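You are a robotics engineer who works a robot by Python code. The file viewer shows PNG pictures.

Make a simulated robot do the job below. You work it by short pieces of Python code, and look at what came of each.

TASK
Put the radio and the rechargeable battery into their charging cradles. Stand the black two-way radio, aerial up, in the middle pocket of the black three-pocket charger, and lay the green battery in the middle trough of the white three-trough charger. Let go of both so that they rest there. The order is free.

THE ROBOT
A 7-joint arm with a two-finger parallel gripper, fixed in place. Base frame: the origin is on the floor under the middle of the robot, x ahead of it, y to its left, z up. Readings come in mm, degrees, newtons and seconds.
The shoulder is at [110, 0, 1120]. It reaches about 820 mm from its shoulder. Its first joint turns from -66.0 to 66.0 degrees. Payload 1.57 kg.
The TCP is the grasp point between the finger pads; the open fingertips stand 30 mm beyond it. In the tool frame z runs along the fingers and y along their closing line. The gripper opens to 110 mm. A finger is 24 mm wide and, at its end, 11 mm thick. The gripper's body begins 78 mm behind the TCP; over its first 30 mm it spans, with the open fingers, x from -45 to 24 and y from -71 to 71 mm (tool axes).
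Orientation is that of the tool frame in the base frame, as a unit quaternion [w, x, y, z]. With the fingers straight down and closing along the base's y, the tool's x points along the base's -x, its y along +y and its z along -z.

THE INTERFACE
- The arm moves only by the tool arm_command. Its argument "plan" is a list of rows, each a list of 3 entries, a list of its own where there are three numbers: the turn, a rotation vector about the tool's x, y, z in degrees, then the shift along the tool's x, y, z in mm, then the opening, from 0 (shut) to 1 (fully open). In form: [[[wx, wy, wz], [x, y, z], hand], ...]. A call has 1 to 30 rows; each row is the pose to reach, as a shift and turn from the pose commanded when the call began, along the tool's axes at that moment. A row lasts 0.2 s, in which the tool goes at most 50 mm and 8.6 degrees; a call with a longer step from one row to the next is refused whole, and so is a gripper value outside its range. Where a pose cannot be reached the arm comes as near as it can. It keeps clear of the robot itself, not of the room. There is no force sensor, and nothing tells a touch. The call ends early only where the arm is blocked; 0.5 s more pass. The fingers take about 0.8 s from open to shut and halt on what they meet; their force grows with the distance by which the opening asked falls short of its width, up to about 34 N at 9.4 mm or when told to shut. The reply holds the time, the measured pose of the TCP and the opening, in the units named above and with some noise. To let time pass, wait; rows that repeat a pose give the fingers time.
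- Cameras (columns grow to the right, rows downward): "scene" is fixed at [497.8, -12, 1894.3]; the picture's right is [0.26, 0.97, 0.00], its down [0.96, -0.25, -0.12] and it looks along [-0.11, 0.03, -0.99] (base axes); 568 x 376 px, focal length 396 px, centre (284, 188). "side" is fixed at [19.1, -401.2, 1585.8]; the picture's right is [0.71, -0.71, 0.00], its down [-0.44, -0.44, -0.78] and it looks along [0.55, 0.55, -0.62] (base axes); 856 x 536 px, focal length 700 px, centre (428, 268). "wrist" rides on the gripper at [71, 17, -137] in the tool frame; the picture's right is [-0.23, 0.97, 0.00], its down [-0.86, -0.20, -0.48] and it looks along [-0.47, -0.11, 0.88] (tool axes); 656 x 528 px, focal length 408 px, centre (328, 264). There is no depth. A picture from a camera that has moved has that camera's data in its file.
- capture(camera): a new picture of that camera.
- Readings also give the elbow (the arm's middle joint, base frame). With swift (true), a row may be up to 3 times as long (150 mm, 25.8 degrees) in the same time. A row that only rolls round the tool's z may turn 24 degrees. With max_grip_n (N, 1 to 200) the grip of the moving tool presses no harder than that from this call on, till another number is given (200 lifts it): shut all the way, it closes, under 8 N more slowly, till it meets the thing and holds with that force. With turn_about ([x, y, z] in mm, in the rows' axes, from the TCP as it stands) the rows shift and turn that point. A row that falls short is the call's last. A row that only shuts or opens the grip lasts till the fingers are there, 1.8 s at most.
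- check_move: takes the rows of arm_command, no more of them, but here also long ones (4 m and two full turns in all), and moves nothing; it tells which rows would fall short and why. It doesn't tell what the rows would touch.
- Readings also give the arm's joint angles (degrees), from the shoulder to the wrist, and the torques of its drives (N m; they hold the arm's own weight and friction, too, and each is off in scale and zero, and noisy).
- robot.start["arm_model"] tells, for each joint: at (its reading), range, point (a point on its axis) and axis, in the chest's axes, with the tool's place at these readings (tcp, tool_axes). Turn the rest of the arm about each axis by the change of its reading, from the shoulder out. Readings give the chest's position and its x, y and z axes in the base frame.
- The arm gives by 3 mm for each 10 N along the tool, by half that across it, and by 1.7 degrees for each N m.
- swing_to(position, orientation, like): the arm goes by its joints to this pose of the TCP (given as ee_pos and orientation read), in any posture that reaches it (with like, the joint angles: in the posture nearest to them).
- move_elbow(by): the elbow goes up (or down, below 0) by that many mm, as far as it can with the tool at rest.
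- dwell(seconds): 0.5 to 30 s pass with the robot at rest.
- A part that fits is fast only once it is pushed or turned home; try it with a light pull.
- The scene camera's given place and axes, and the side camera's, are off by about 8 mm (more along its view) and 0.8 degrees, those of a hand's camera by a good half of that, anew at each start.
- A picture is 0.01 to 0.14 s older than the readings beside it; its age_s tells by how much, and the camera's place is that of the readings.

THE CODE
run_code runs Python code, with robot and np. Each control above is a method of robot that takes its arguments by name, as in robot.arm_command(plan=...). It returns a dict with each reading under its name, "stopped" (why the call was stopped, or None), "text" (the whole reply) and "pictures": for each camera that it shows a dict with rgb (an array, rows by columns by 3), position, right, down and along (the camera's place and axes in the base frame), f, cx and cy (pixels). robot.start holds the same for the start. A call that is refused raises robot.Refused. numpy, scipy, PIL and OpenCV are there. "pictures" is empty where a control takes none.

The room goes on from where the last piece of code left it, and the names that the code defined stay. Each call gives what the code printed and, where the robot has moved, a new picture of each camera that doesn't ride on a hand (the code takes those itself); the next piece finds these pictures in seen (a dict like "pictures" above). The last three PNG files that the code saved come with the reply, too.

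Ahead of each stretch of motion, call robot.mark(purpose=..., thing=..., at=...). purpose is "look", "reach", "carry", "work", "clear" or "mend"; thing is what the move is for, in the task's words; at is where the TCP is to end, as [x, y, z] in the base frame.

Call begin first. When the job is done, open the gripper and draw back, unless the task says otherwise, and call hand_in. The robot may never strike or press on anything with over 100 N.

Request:
begin()

```text
The code runs in /workdir/runs/start0.
clock: 0.0
ee_pos: [301.4, 189.6, 1215.6]
orientation: [0.001, -0.001, 1.0, 0.0]
finger_gap: 109.9
joint angles: [-49.0, -1.3, 5.5, 98.7, 0.1, 82.5, 54.5]
joint torques: [-0.37, -5.03, 0.24, -3.39, -0.47, -0.02, -0.02]
elbow: [121.0, 16.7, 1455.4]
chest position: [110.2, -0.3, 1119.6]
chest axes: [[1.0, 0.0, 0.0], [0.0, 1.0, 0.0], [0.0, 0.0, 1.0]]
at 0 s; pictures: scene, side
```

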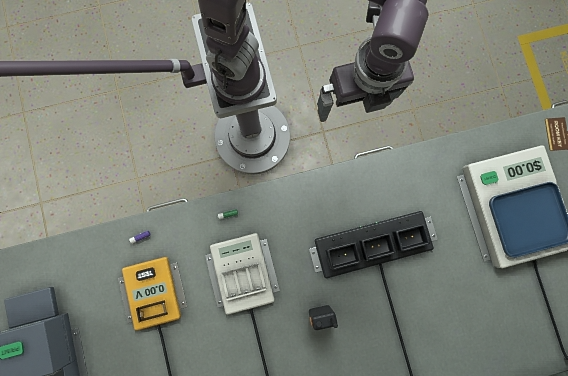

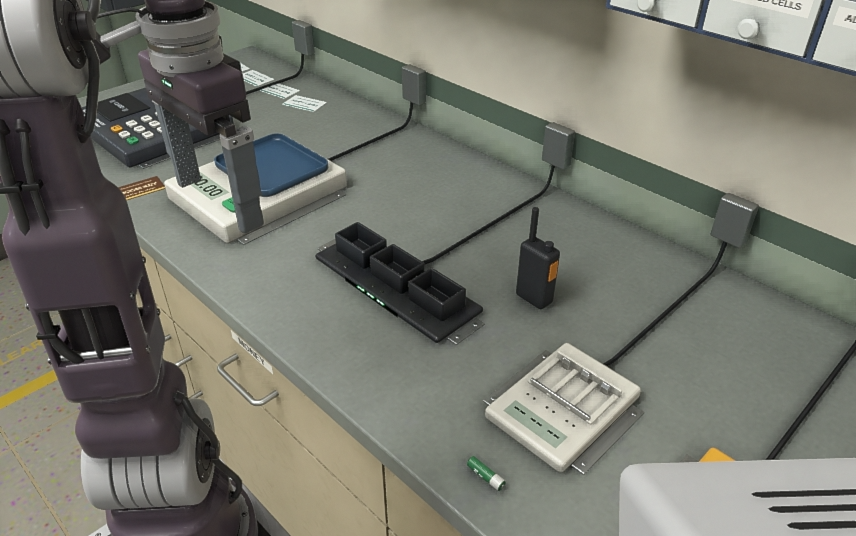

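```python
from PIL import Image
import json
st=robot.start
print({k:v for k,v in st.items() if k!='pictures'})
for k,p in st['pictures'].items():
    print(k,{a:b for a,b in p.items() if a!='rgb'})
def crop(p,box,s,name):
    im=Image.fromarray(np.asarray(p['rgb']).astype(np.uint8)).crop(box)
    im=im.resize((im.width*s,im.height*s),Image.BICUBIC); im.save(name)
P0=st['pictures']
crop(P0['scene'],(190,190,450,350),5,'a.png')
crop(P0['side'],(300,190,600,360),4,'b.png')
crop(P0['side'],(440,320,680,510),5,'c.png')
```

```text
{'stopped': None, 'text': 'clock: 0.0\nee_pos: [301.4, 189.6, 1215.6]\norientation: [0.001, -0.001, 1.0, 0.0]\nfinger_gap: 109.9\njoint angles: [-49.0, -1.3, 5.5, 98.7, 0.1, 82.5, 54.5]\njoint torques: [-0.37, -5.03, 0.24, -3.39, -0.47, -0.02, -0.02]\nelbow: [121.0, 16.7, 1455.4]\nchest position: [110.2, -0.3, 1119.6]\nchest axes: [[1.0, 0.0, 0.0], [0.0, 1.0, 0.0], [0.0, 0.0, 1.0]]', 'clock': 0.0, 'ee_pos': [301.4, 189.6, 1215.6], 'orientation': [0.001, -0.001, 1.0, 0.0], 'finger_gap': 109.9, 'joint angles': [-49.0, -1.3, 5.5, 98.7, 0.1, 82.5, 54.5], 'joint torques': [-0.37, -5.03, 0.24, -3.39, -0.47, -0.02, -0.02], 'elbow': [121.0, 16.7, 1455.4], 'chest position': [110.2, -0.3, 1119.6], 'chest axes': [[1.0, 0.0, 0.0], [0.0, 1.0, 0.0], [0.0, 0.0, 1.0]], 'arm_model': {'at': [-48.97, -1.25, 5.51, 98.7, 0.12, 82.54, 54.46], 'range': [[-64.0, 64.0], [-84.0, 118.0], [-147.0, 147.0], [2.0, 147.0], [-164.0, 164.0], [-115.0, 115.0], [-172.0, 172.0]], 'point': [[0.0, 0.0, -114.0], [0.0, 0.0, 0.0], [-1.4, -1.7, 100.9], [10.8, 16.4, 336.9], [57.7, 82.1, 353.5], [190.9, 188.8, 332.0], [190.9, 188.8, 268.0]], 'axis': [[0.0, 0.0, -1.0], [-0.7544, 0.6565, 0.0], [-0.0143, -0.0165, 0.9998], [-0.8139, 0.581, -0.0021], [0.5764, 0.8068, -0.1298], [-0.8137, 0.5813, 0.0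], [0.0001, 0.0, -1.0]], 'slides': [False, False, False, False, False, False, False], 'tcp': [191.0, 188.8, 95.0], 'tool_axes': [[-1.0, 0.0, -0.0001], [0.0, 1.0, 0.0], [0.0001, 0.0, -1.0]]}}
scene {'position': array([ 497.8,  -12. , 1894.3]), 'right': array([0.2563, 0.9666, 0.    ]), 'down': array([ 0.9598, -0.2545, -0.1185]), 'along': array([-0.1145,  0.0304, -0.993 ]), 'f': 396.1, 'cx': 284.0, 'cy': 188.0, 'age_s': 0.043}
wrist {'position': array([ 229.2,  206. , 1351.7]), 'right': array([2.276e-01, 9.737e-01, 2.000e-04]), 'down': array([ 0.8545, -0.1998,  0.4795]), 'along': array([ 0.4669, -0.1089, -0.8776]), 'f': 407.6, 'cx': 328.0, 'cy': 264.0, 'age_s': 0.036}
side {'position': array([  19.1, -401.2, 1585.8]), 'right': array([ 0.7082, -0.7061,  0.    ]), 'down': array([-0.4393, -0.4406, -0.7829]), 'along': array([ 0.5528,  0.5544, -0.6222]), 'f': 699.7, 'cx': 428.0, 'cy': 268.0, 'age_s': 0.029}
at 0 s; pictures: a.png, b.png, c.png
```

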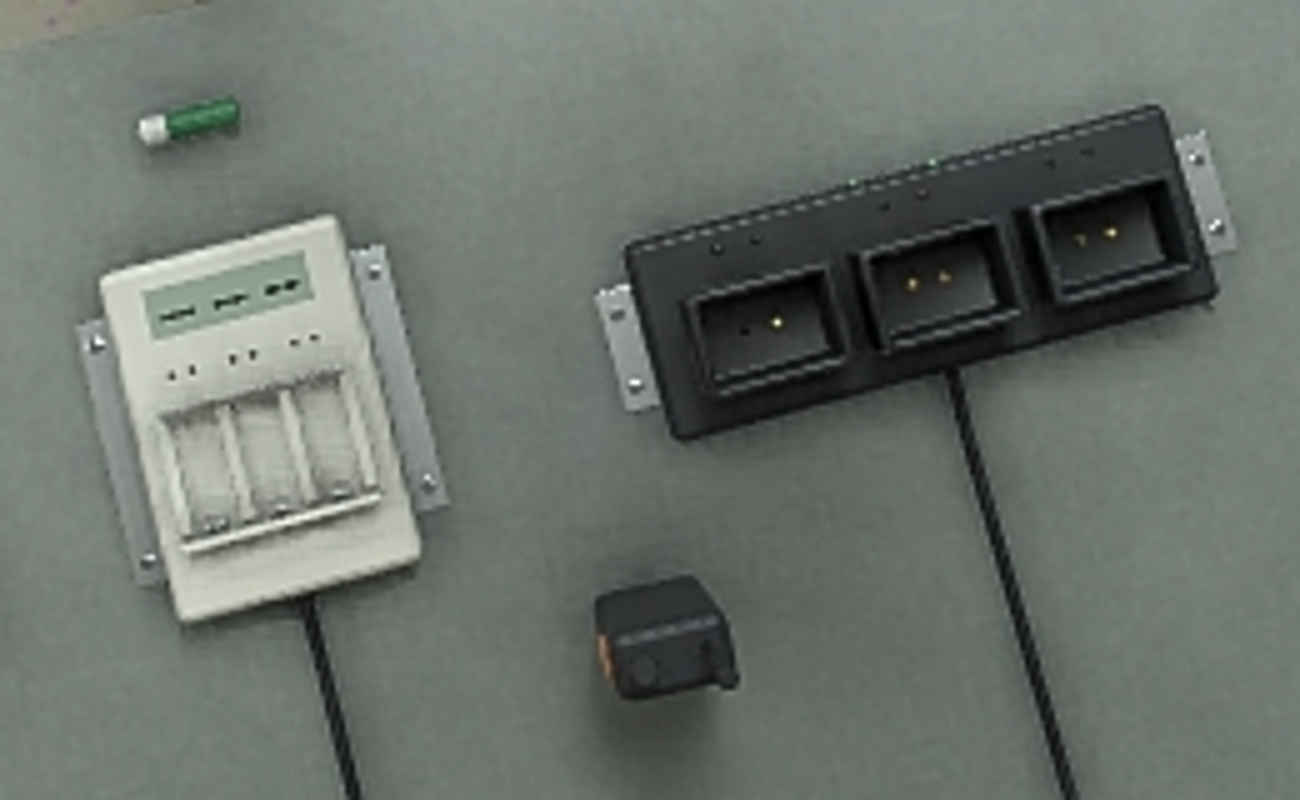

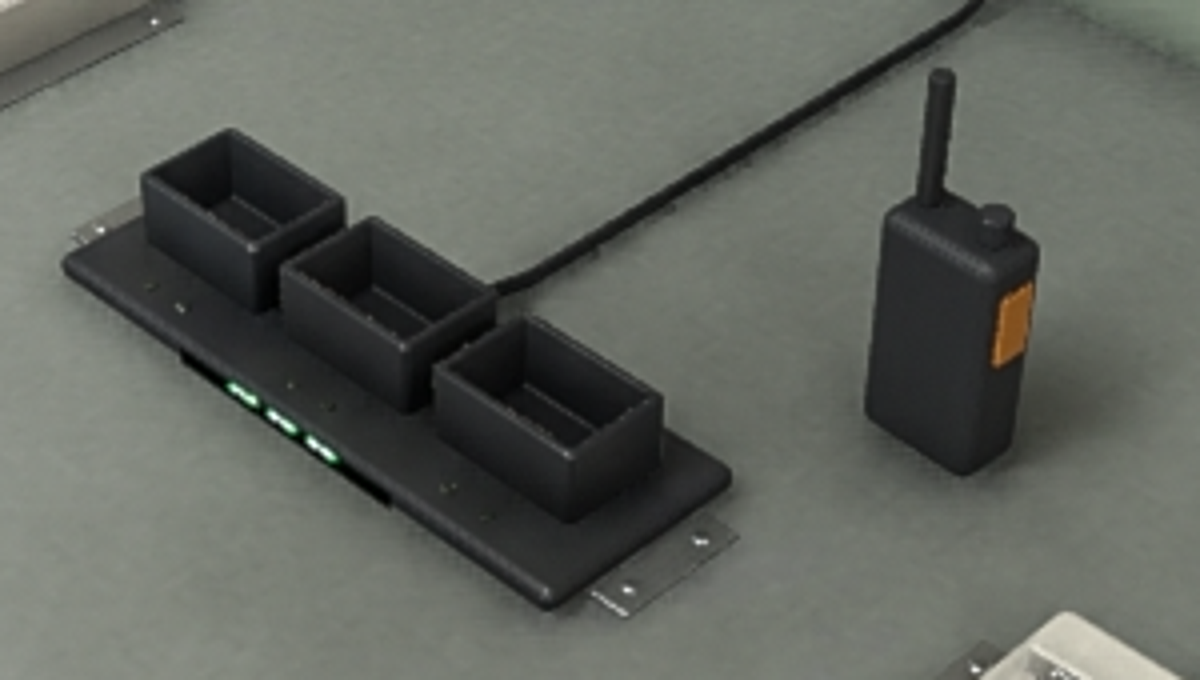

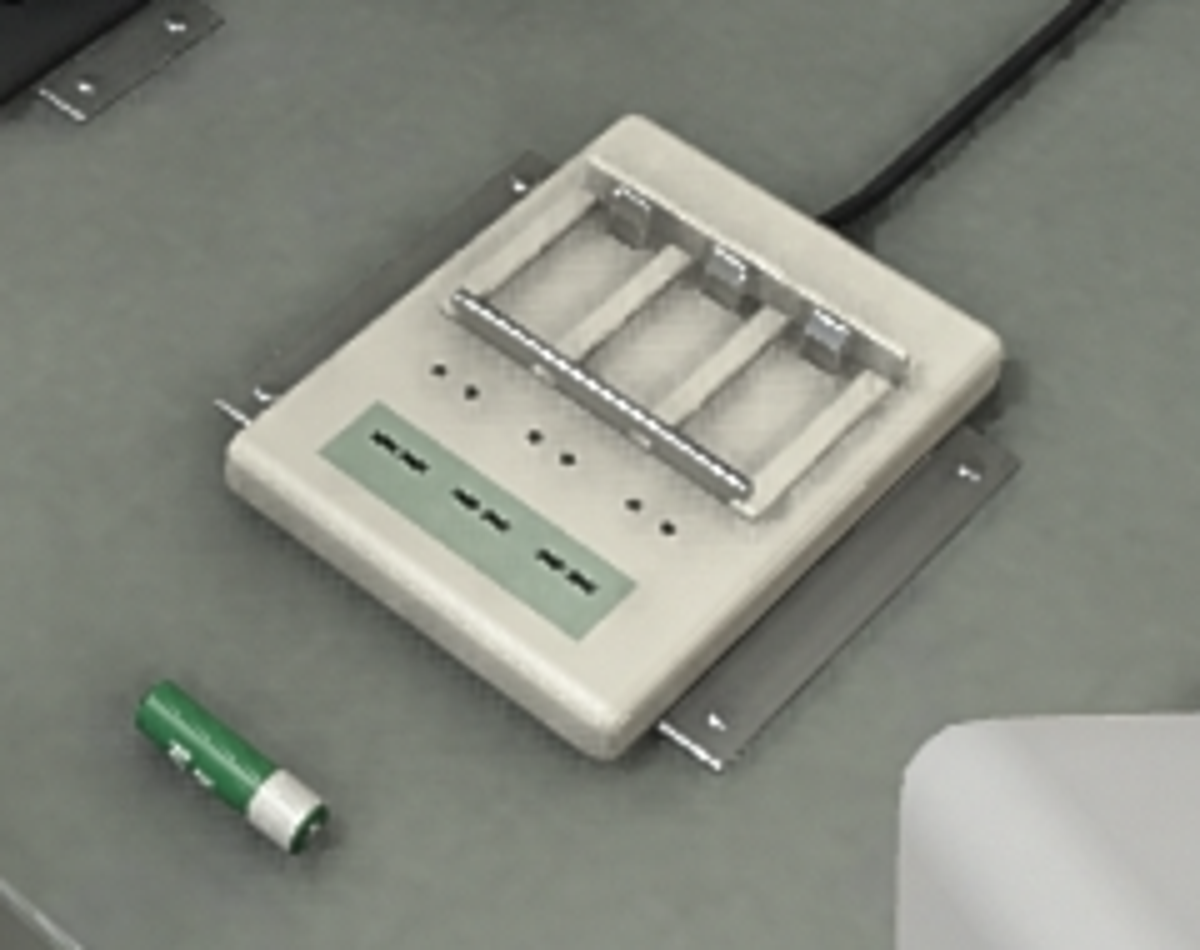

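```python
def cap(cam,n=1):
    ps=[]
    for i in range(n):
        r=robot.capture(camera=cam)
        ps.append(r['pictures'][cam])
    p=dict(ps[-1]); p['rgb']=np.mean([np.asarray(q['rgb']).astype(float) for q in ps],axis=0)
    for k in ['position','right','down','along']:
        p[k]=np.mean([q[k] for q in ps],axis=0)
    p['r']={k:v for k,v in r.items() if k!='pictures'}
    return p
S0=cap('scene',6); D0=cap('side',6); W0=cap('wrist',3)
print(W0['r'])
Image.fromarray(W0['rgb'].astype(np.uint8)).save('w.png')
crop(S0,(190,190,320,330),9,'a.png')
crop(S0,(290,200,450,350),8,'b.png')
```

```text
{'stopped': None, 'text': 'taken', 'taken': ''}
at 0 s; pictures: w.png, a.png, b.png
```

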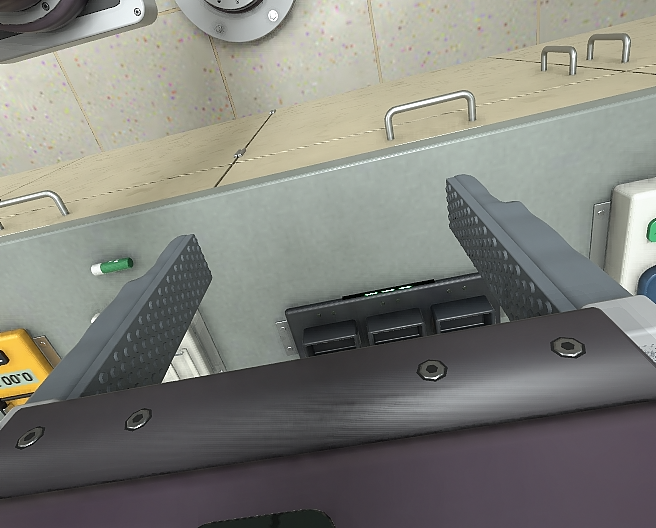

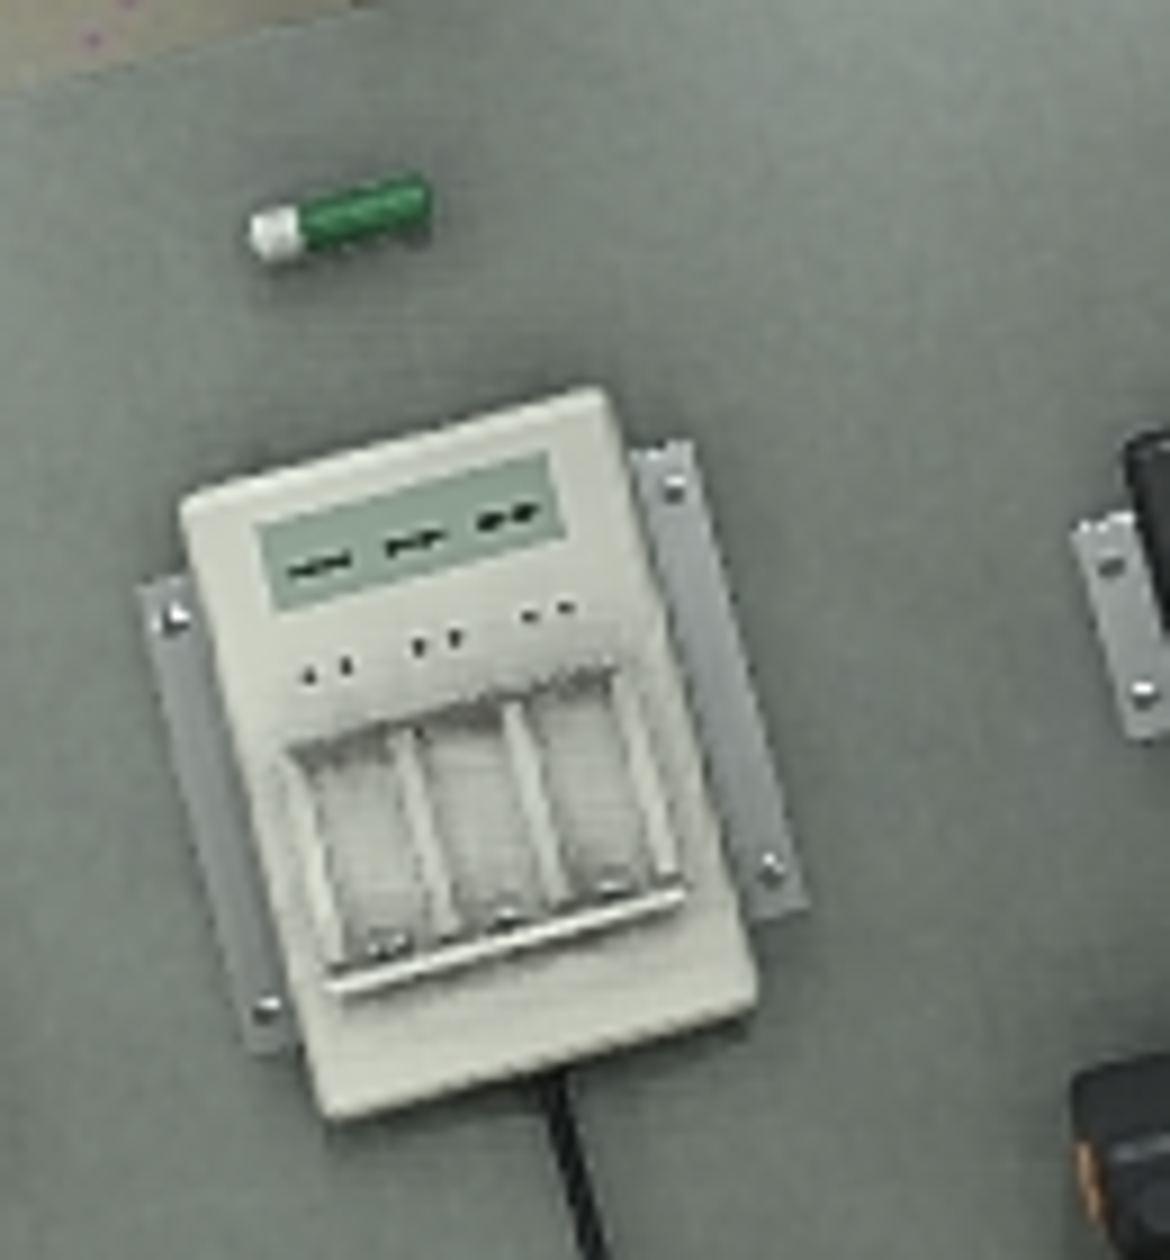

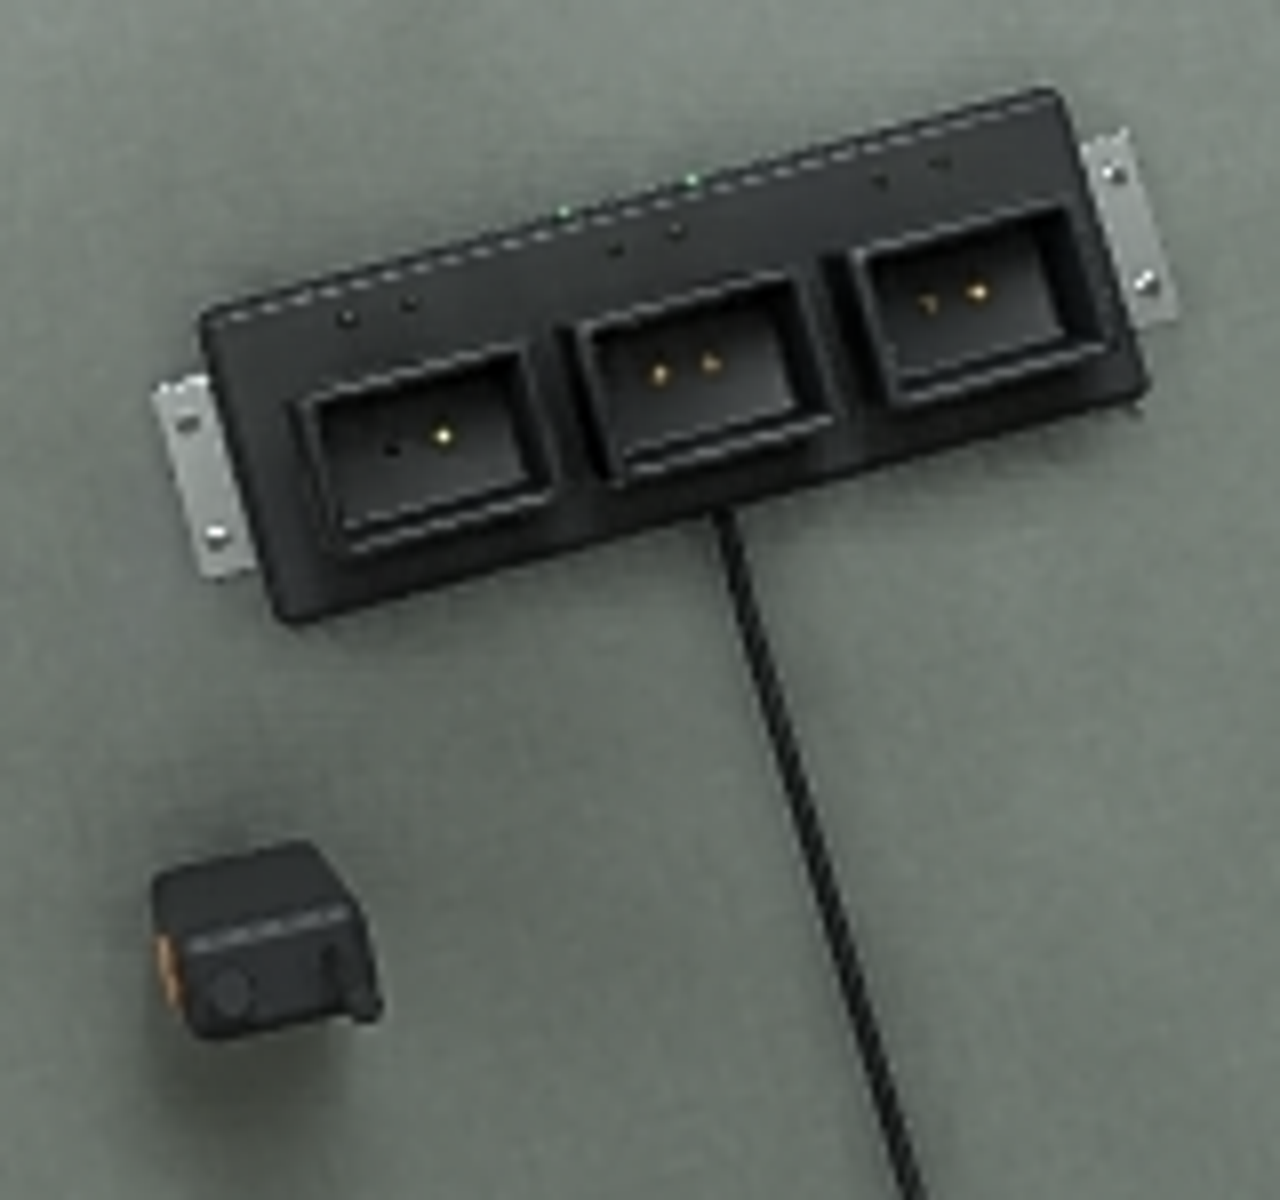

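```python
def ray(p,uv):
    d=p['along']+p['right']*(uv[0]-p['cx'])/p['f']+p['down']*(uv[1]-p['cy'])/p['f']
    return np.array(p['position'],float),d/np.linalg.norm(d)
def proj(p,X):
    d=np.asarray(X,float)-p['position']
    z=d@p['along']
    return np.stack([p['cx']+p['f']*(d@p['right'])/z,p['cy']+p['f']*(d@p['down'])/z],-1)
def tri(obs):
    A=np.zeros((3,3));b=np.zeros(3)
    rs=[ray(p,uv) for p,uv in obs]
    for o,d in rs:
        M=np.eye(3)-np.outer(d,d);A+=M;b+=M@o
    X=np.linalg.solve(A,b)
    return X,[round(float(np.linalg.norm(np.cross(X-o,d))),1) for o,d in rs]
def onz(p,uv,z):
    o,d=ray(p,uv);return o+d*(z-o[2])/d[2]
np.set_printoptions(precision=1,suppress=True)
F={'ws1':((209.4,258.3),(582.8,464)),'ws2':((219.4,302.2),(633.4,414.4)),'ws3':((264.9,244.4),(492.4,399)),'ws4':((275.6,286.4),(543.6,357.2)),
'bs1':((313.4,252.75),(457,337.5)),'bs2':((317,267.1),(475.25,325.25)),'bs3':((429.25,221.75),(325,247.75)),
'bat':((190+341/9,190+217/9),(440+232/5,320+767/5)),
'aer':((290+366/8,200+1006/8),(300+941/4,190+76/4)),
'knob':((290+232/8,200+992/8),(300+997/4,190+214/4)),
'led3':((190+419/9,190+646/9),(440+568/5,320+459/5)),
'led4':((190+456/9,190+637/9),(440+534/5,320+437/5)),
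'pk1':((290+620/8,200+478/8),(300+494/4,190+291/4)),
'pk2':((290+583/8,200+327/8),(300+405/4,190+347/4)),
'pk3':((290+795/8,200+272/8),(300+285/4,190+268/4)),
'pk4':((290+825/8,200+422/8),(300+373/4,190+219/4)),
}
for k,(a,b) in F.items(): print(k,*tri([(S0,a),(D0,b)]))
crop(W0,(60,230,260,400),6,'a.png')
crop(W0,(260,250,520,380),5,'b.png')
```

```text
ws1 [ 497.2 -191.5  913.3] [13.4, 13.4]
ws2 [ 604.8 -192.3  910. ] [14.2, 14.2]
ws3 [498.9 -53.1 910. ] [13.1, 13.1]
ws4 [603.7 -53.1 909.1] [13.1, 13.1]
bs1 [549.5  56.3 907. ] [12.4, 12.4]
bs2 [585.6  55.4 907. ] [12.0, 12.0]
bs3 [551.1 355.  901.9] [10.4, 10.4]
bat [ 405.  -123.2  918.7] [11.7, 11.7]
aer [ 695.5   52.6 1054.2] [11.9, 11.9]
knob [ 692.9   21.4 1013.3] [11.7, 11.7]
led3 [ 521.9 -128.1  929.8] [12.7, 12.7]
led4 [ 522.1 -118.   929.2] [12.8, 12.8]
pk1 [596.1 171.4 948.6] [11.0, 11.0]
pk2 [551.6 173.  946.6] [10.3, 10.3]
pk3 [551.9 238.6 946.3] [10.5, 10.5]
pk4 [595.3 235.1 948.3] [11.8, 11.8]
at 0 s; pictures: a.png, b.png
```

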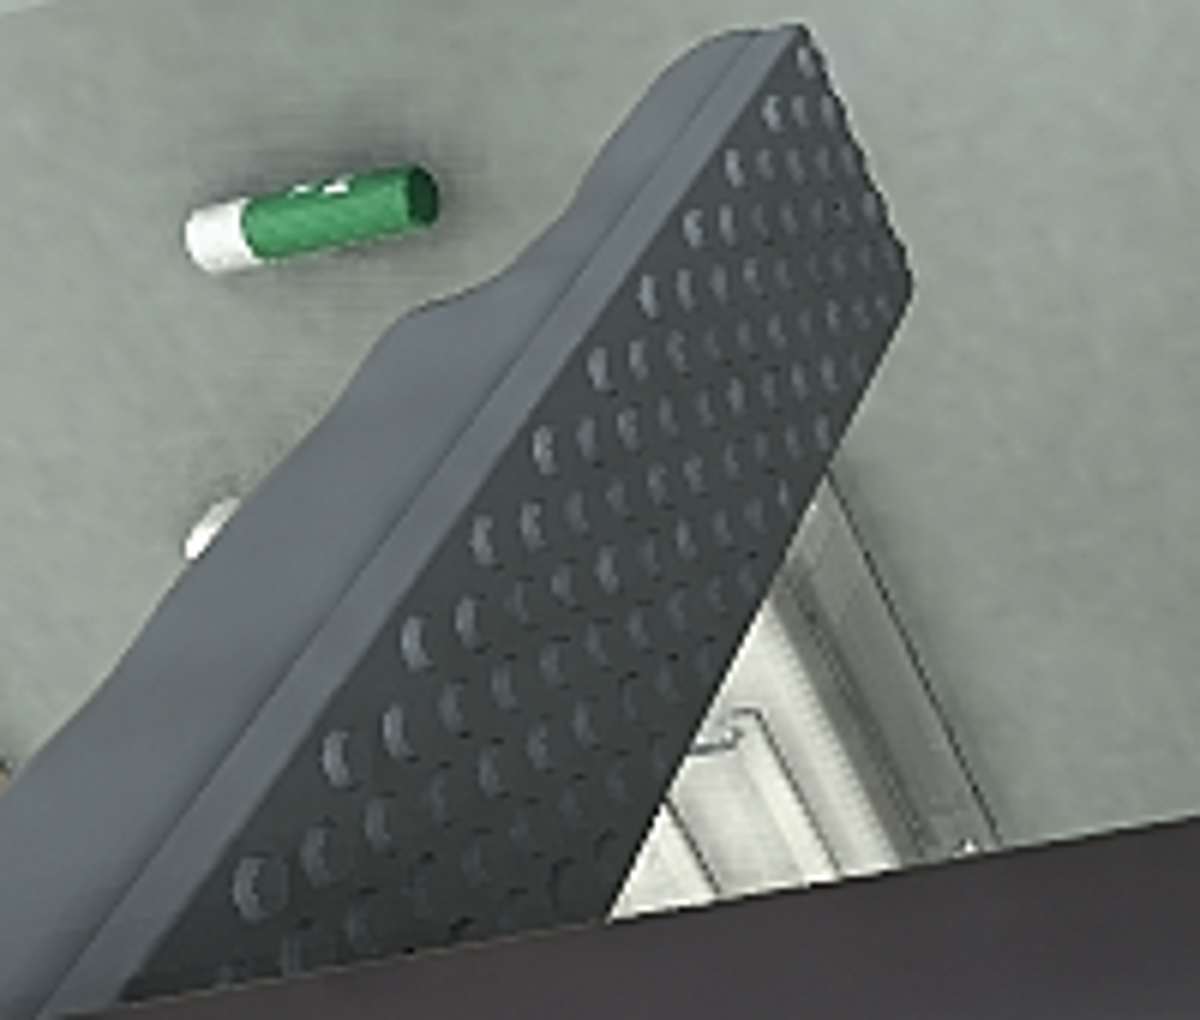

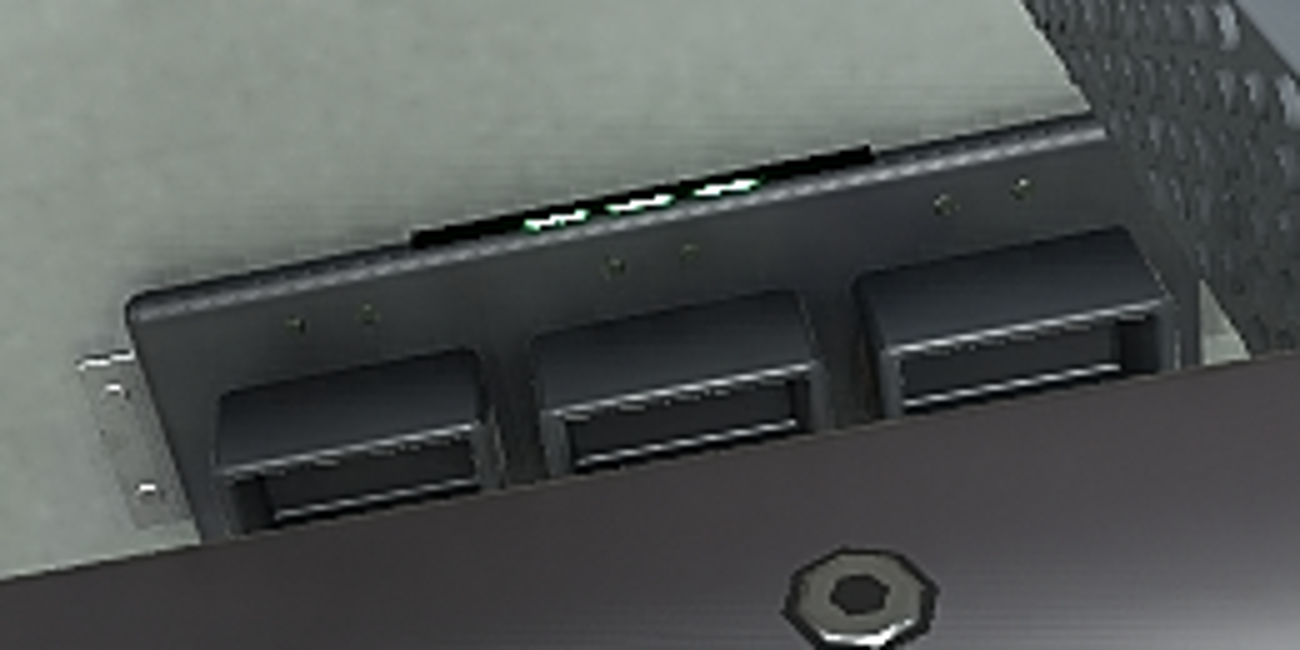

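```python
from scipy.spatial.transform import Rotation as Rot
from PIL import ImageDraw
def q2R(q): return Rot.from_quat([q[1],q[2],q[3],q[0]]).as_matrix()
def over(p,box,s,name,pts=[],lines=[],gamma=1.0):
    a=np.clip(np.asarray(p['rgb']).astype(float),0,255)
    a=255*(a/255)**gamma
    im=Image.fromarray(a.astype(np.uint8)).crop(box)
    im=im.resize((im.width*s,im.height*s),Image.BICUBIC)
    d=ImageDraw.Draw(im)
    for X in pts:
        u=(proj(p,X)-box[:2])*s
        d.ellipse([u[0]-3,u[1]-3,u[0]+3,u[1]+3],outline=(255,0,0))
    for L in lines:
        u=(proj(p,np.array(L))-box[:2])*s
        d.line([tuple(x) for x in u],fill=(255,0,0),width=1)
    im.save(name)
R0=q2R(st['orientation']);T0=np.array(st['ee_pos'])
tips=[T0+R0@np.array([x,y,30]) for x in(-12,12) for y in (-55,55,-66,66)]
over(S0,(300,50,430,140),9,'a.png',tips,gamma=.7)
over(D0,(130,60,290,250),6,'b.png',tips,gamma=.7)
over(W0,(140,150,520,330),3,'c.png',tips,gamma=.8)
```

```text
at 0 s; pictures: a.png, b.png, c.png
```

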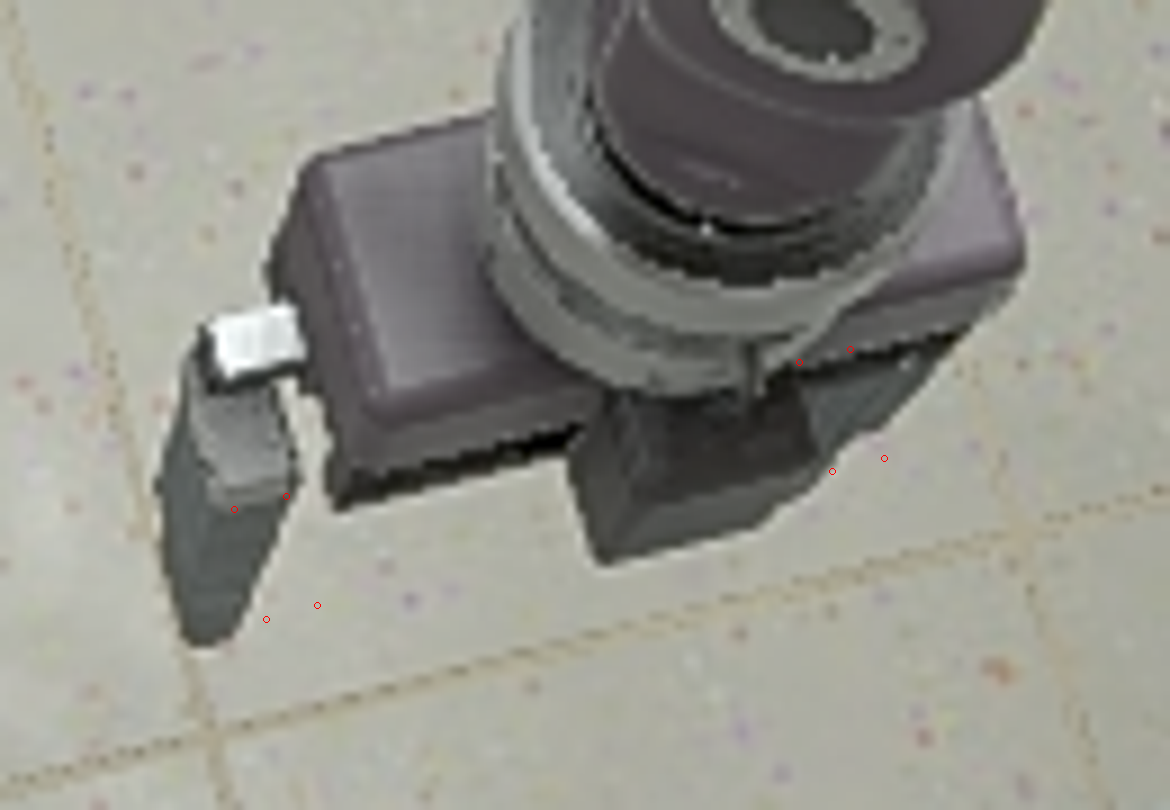

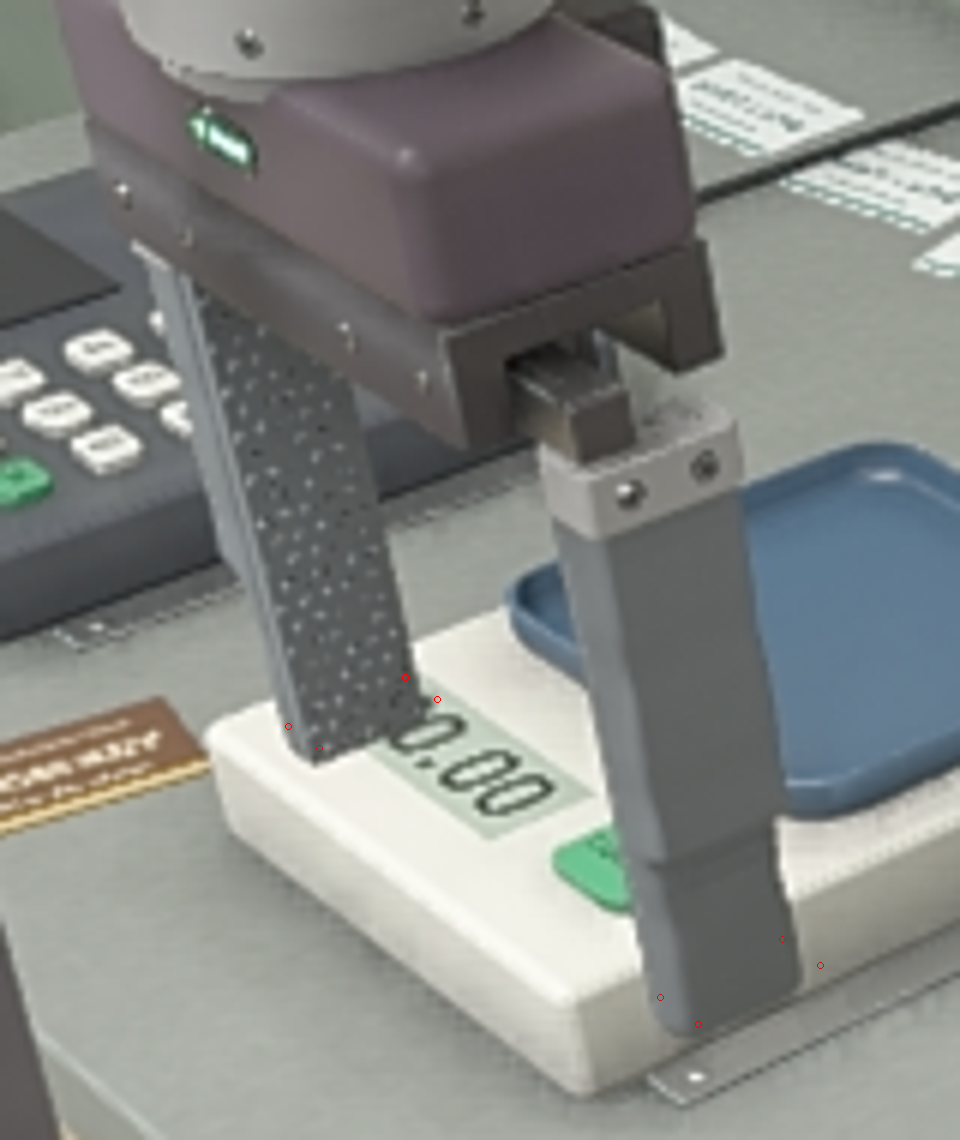

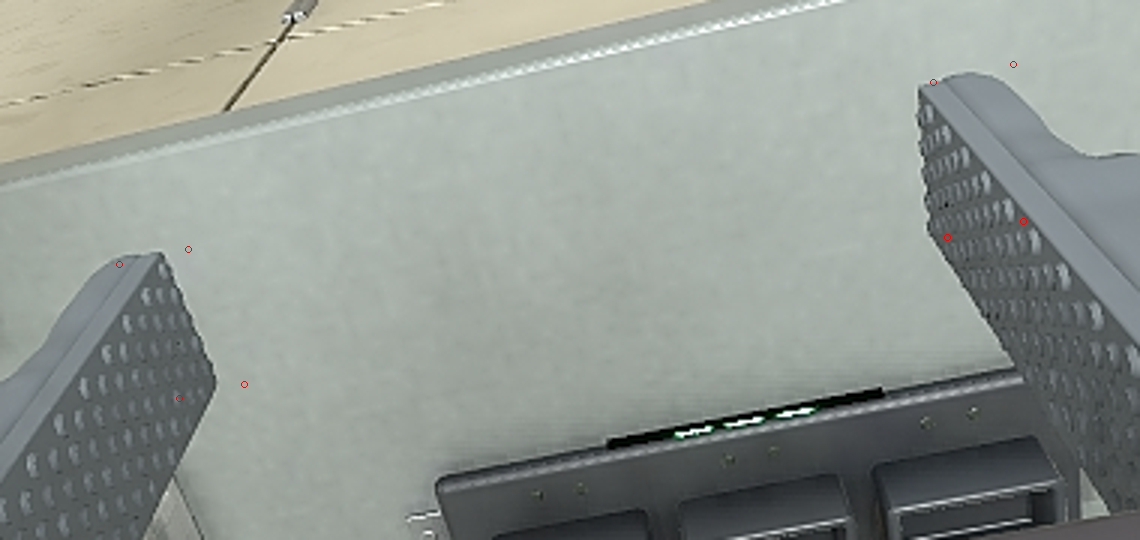

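```python
over(S0,(330,100,568,290),5,'a.png',gamma=.9)
over(D0,(100,120,400,420),4,'b.png',gamma=.9)
over(W0,(360,60,656,320),4,'c.png',gamma=.9)
```

```text
at 0 s; pictures: a.png, b.png, c.png
```

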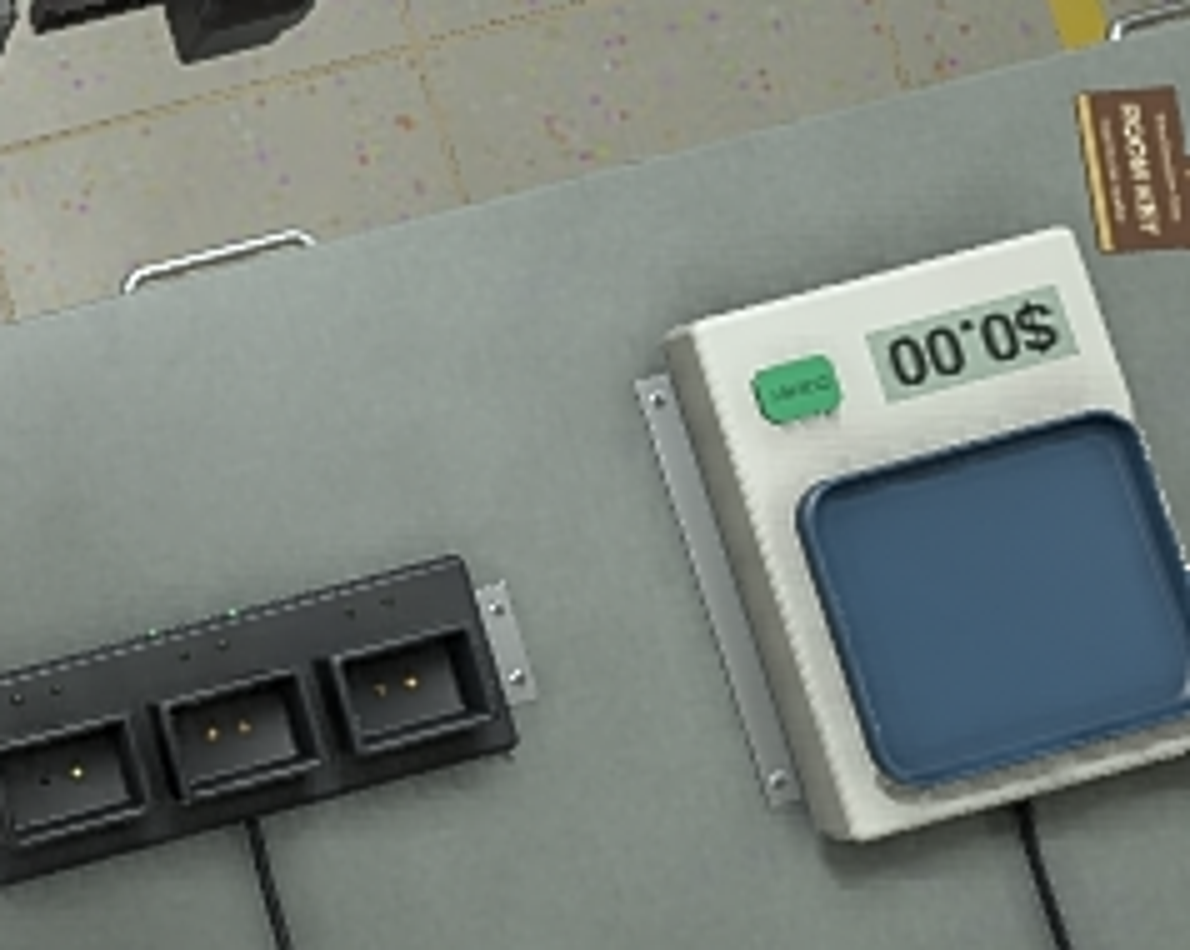

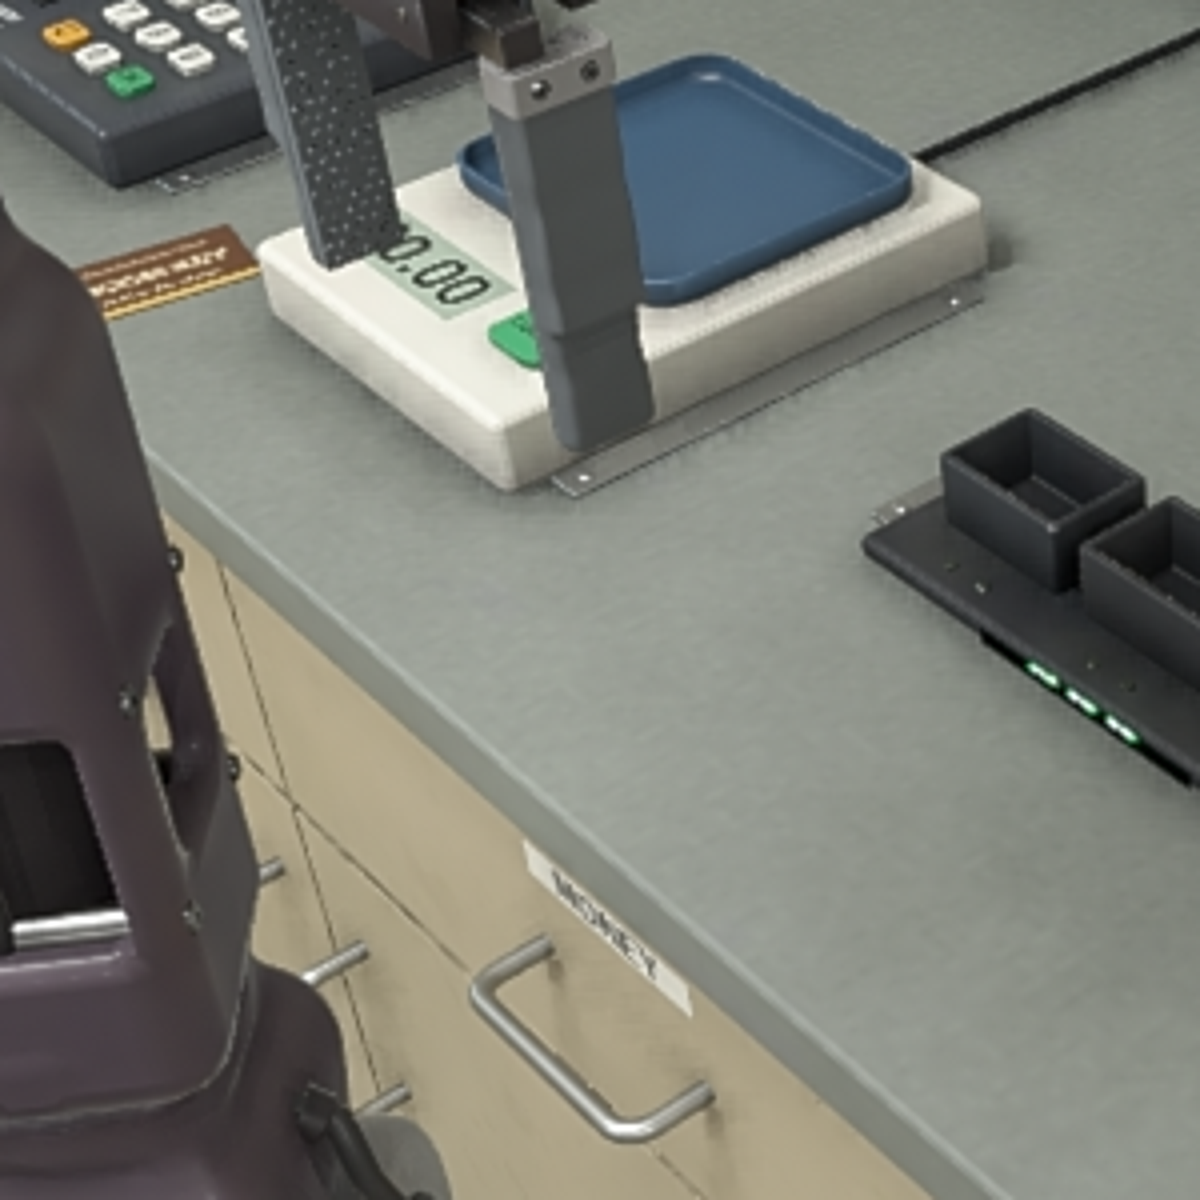

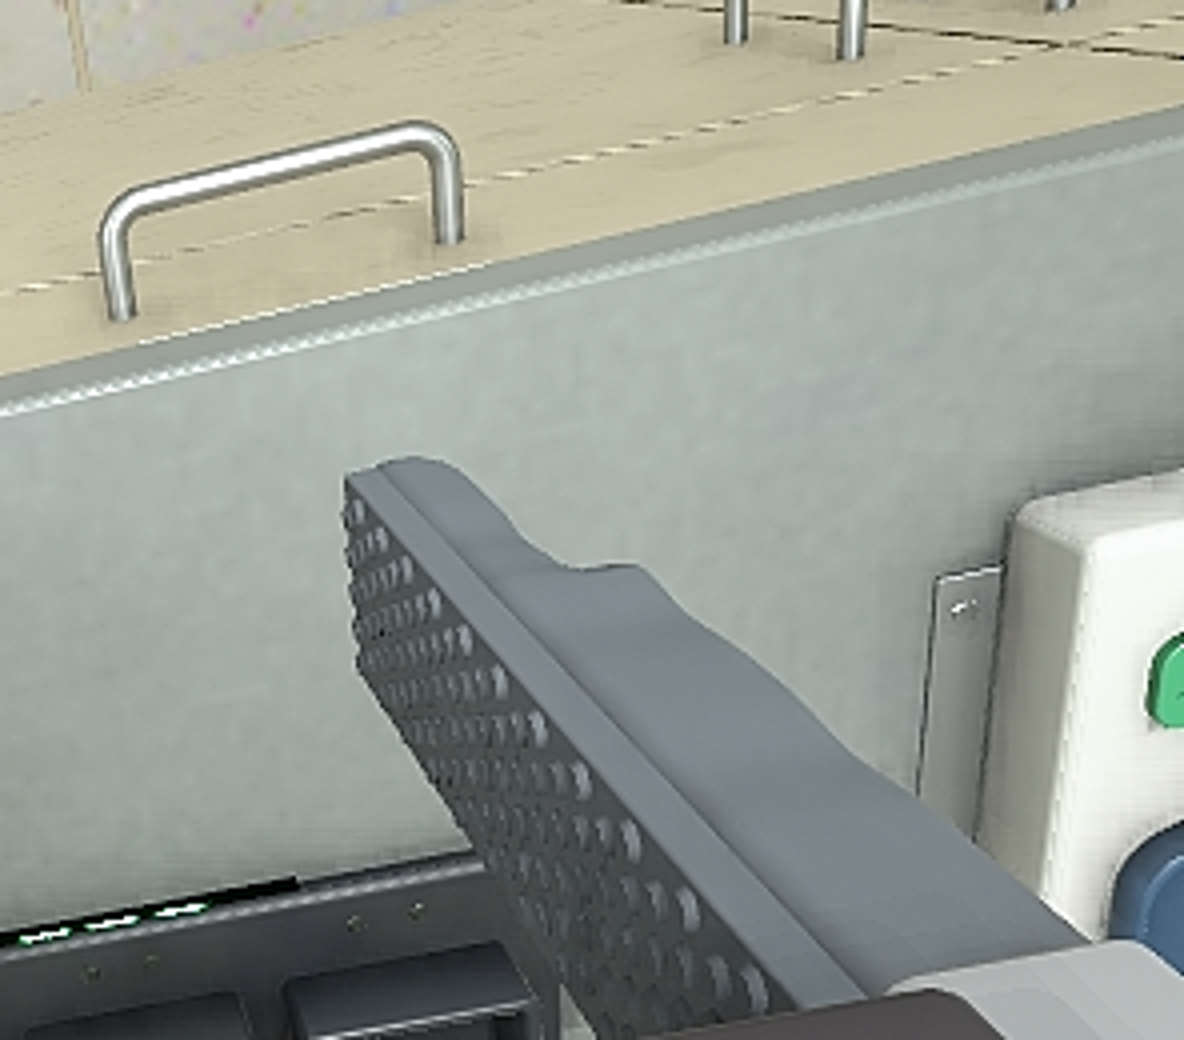

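```python
over(S0,(200,100,310,185),10,'a.png',gamma=.9)
over(D0,(500,195,580,320),9,'b.png',gamma=.6)
over(W0,(160,0,310,60),8,'c.png',gamma=.9)
```

```text
at 0 s; pictures: a.png, b.png, c.png
```

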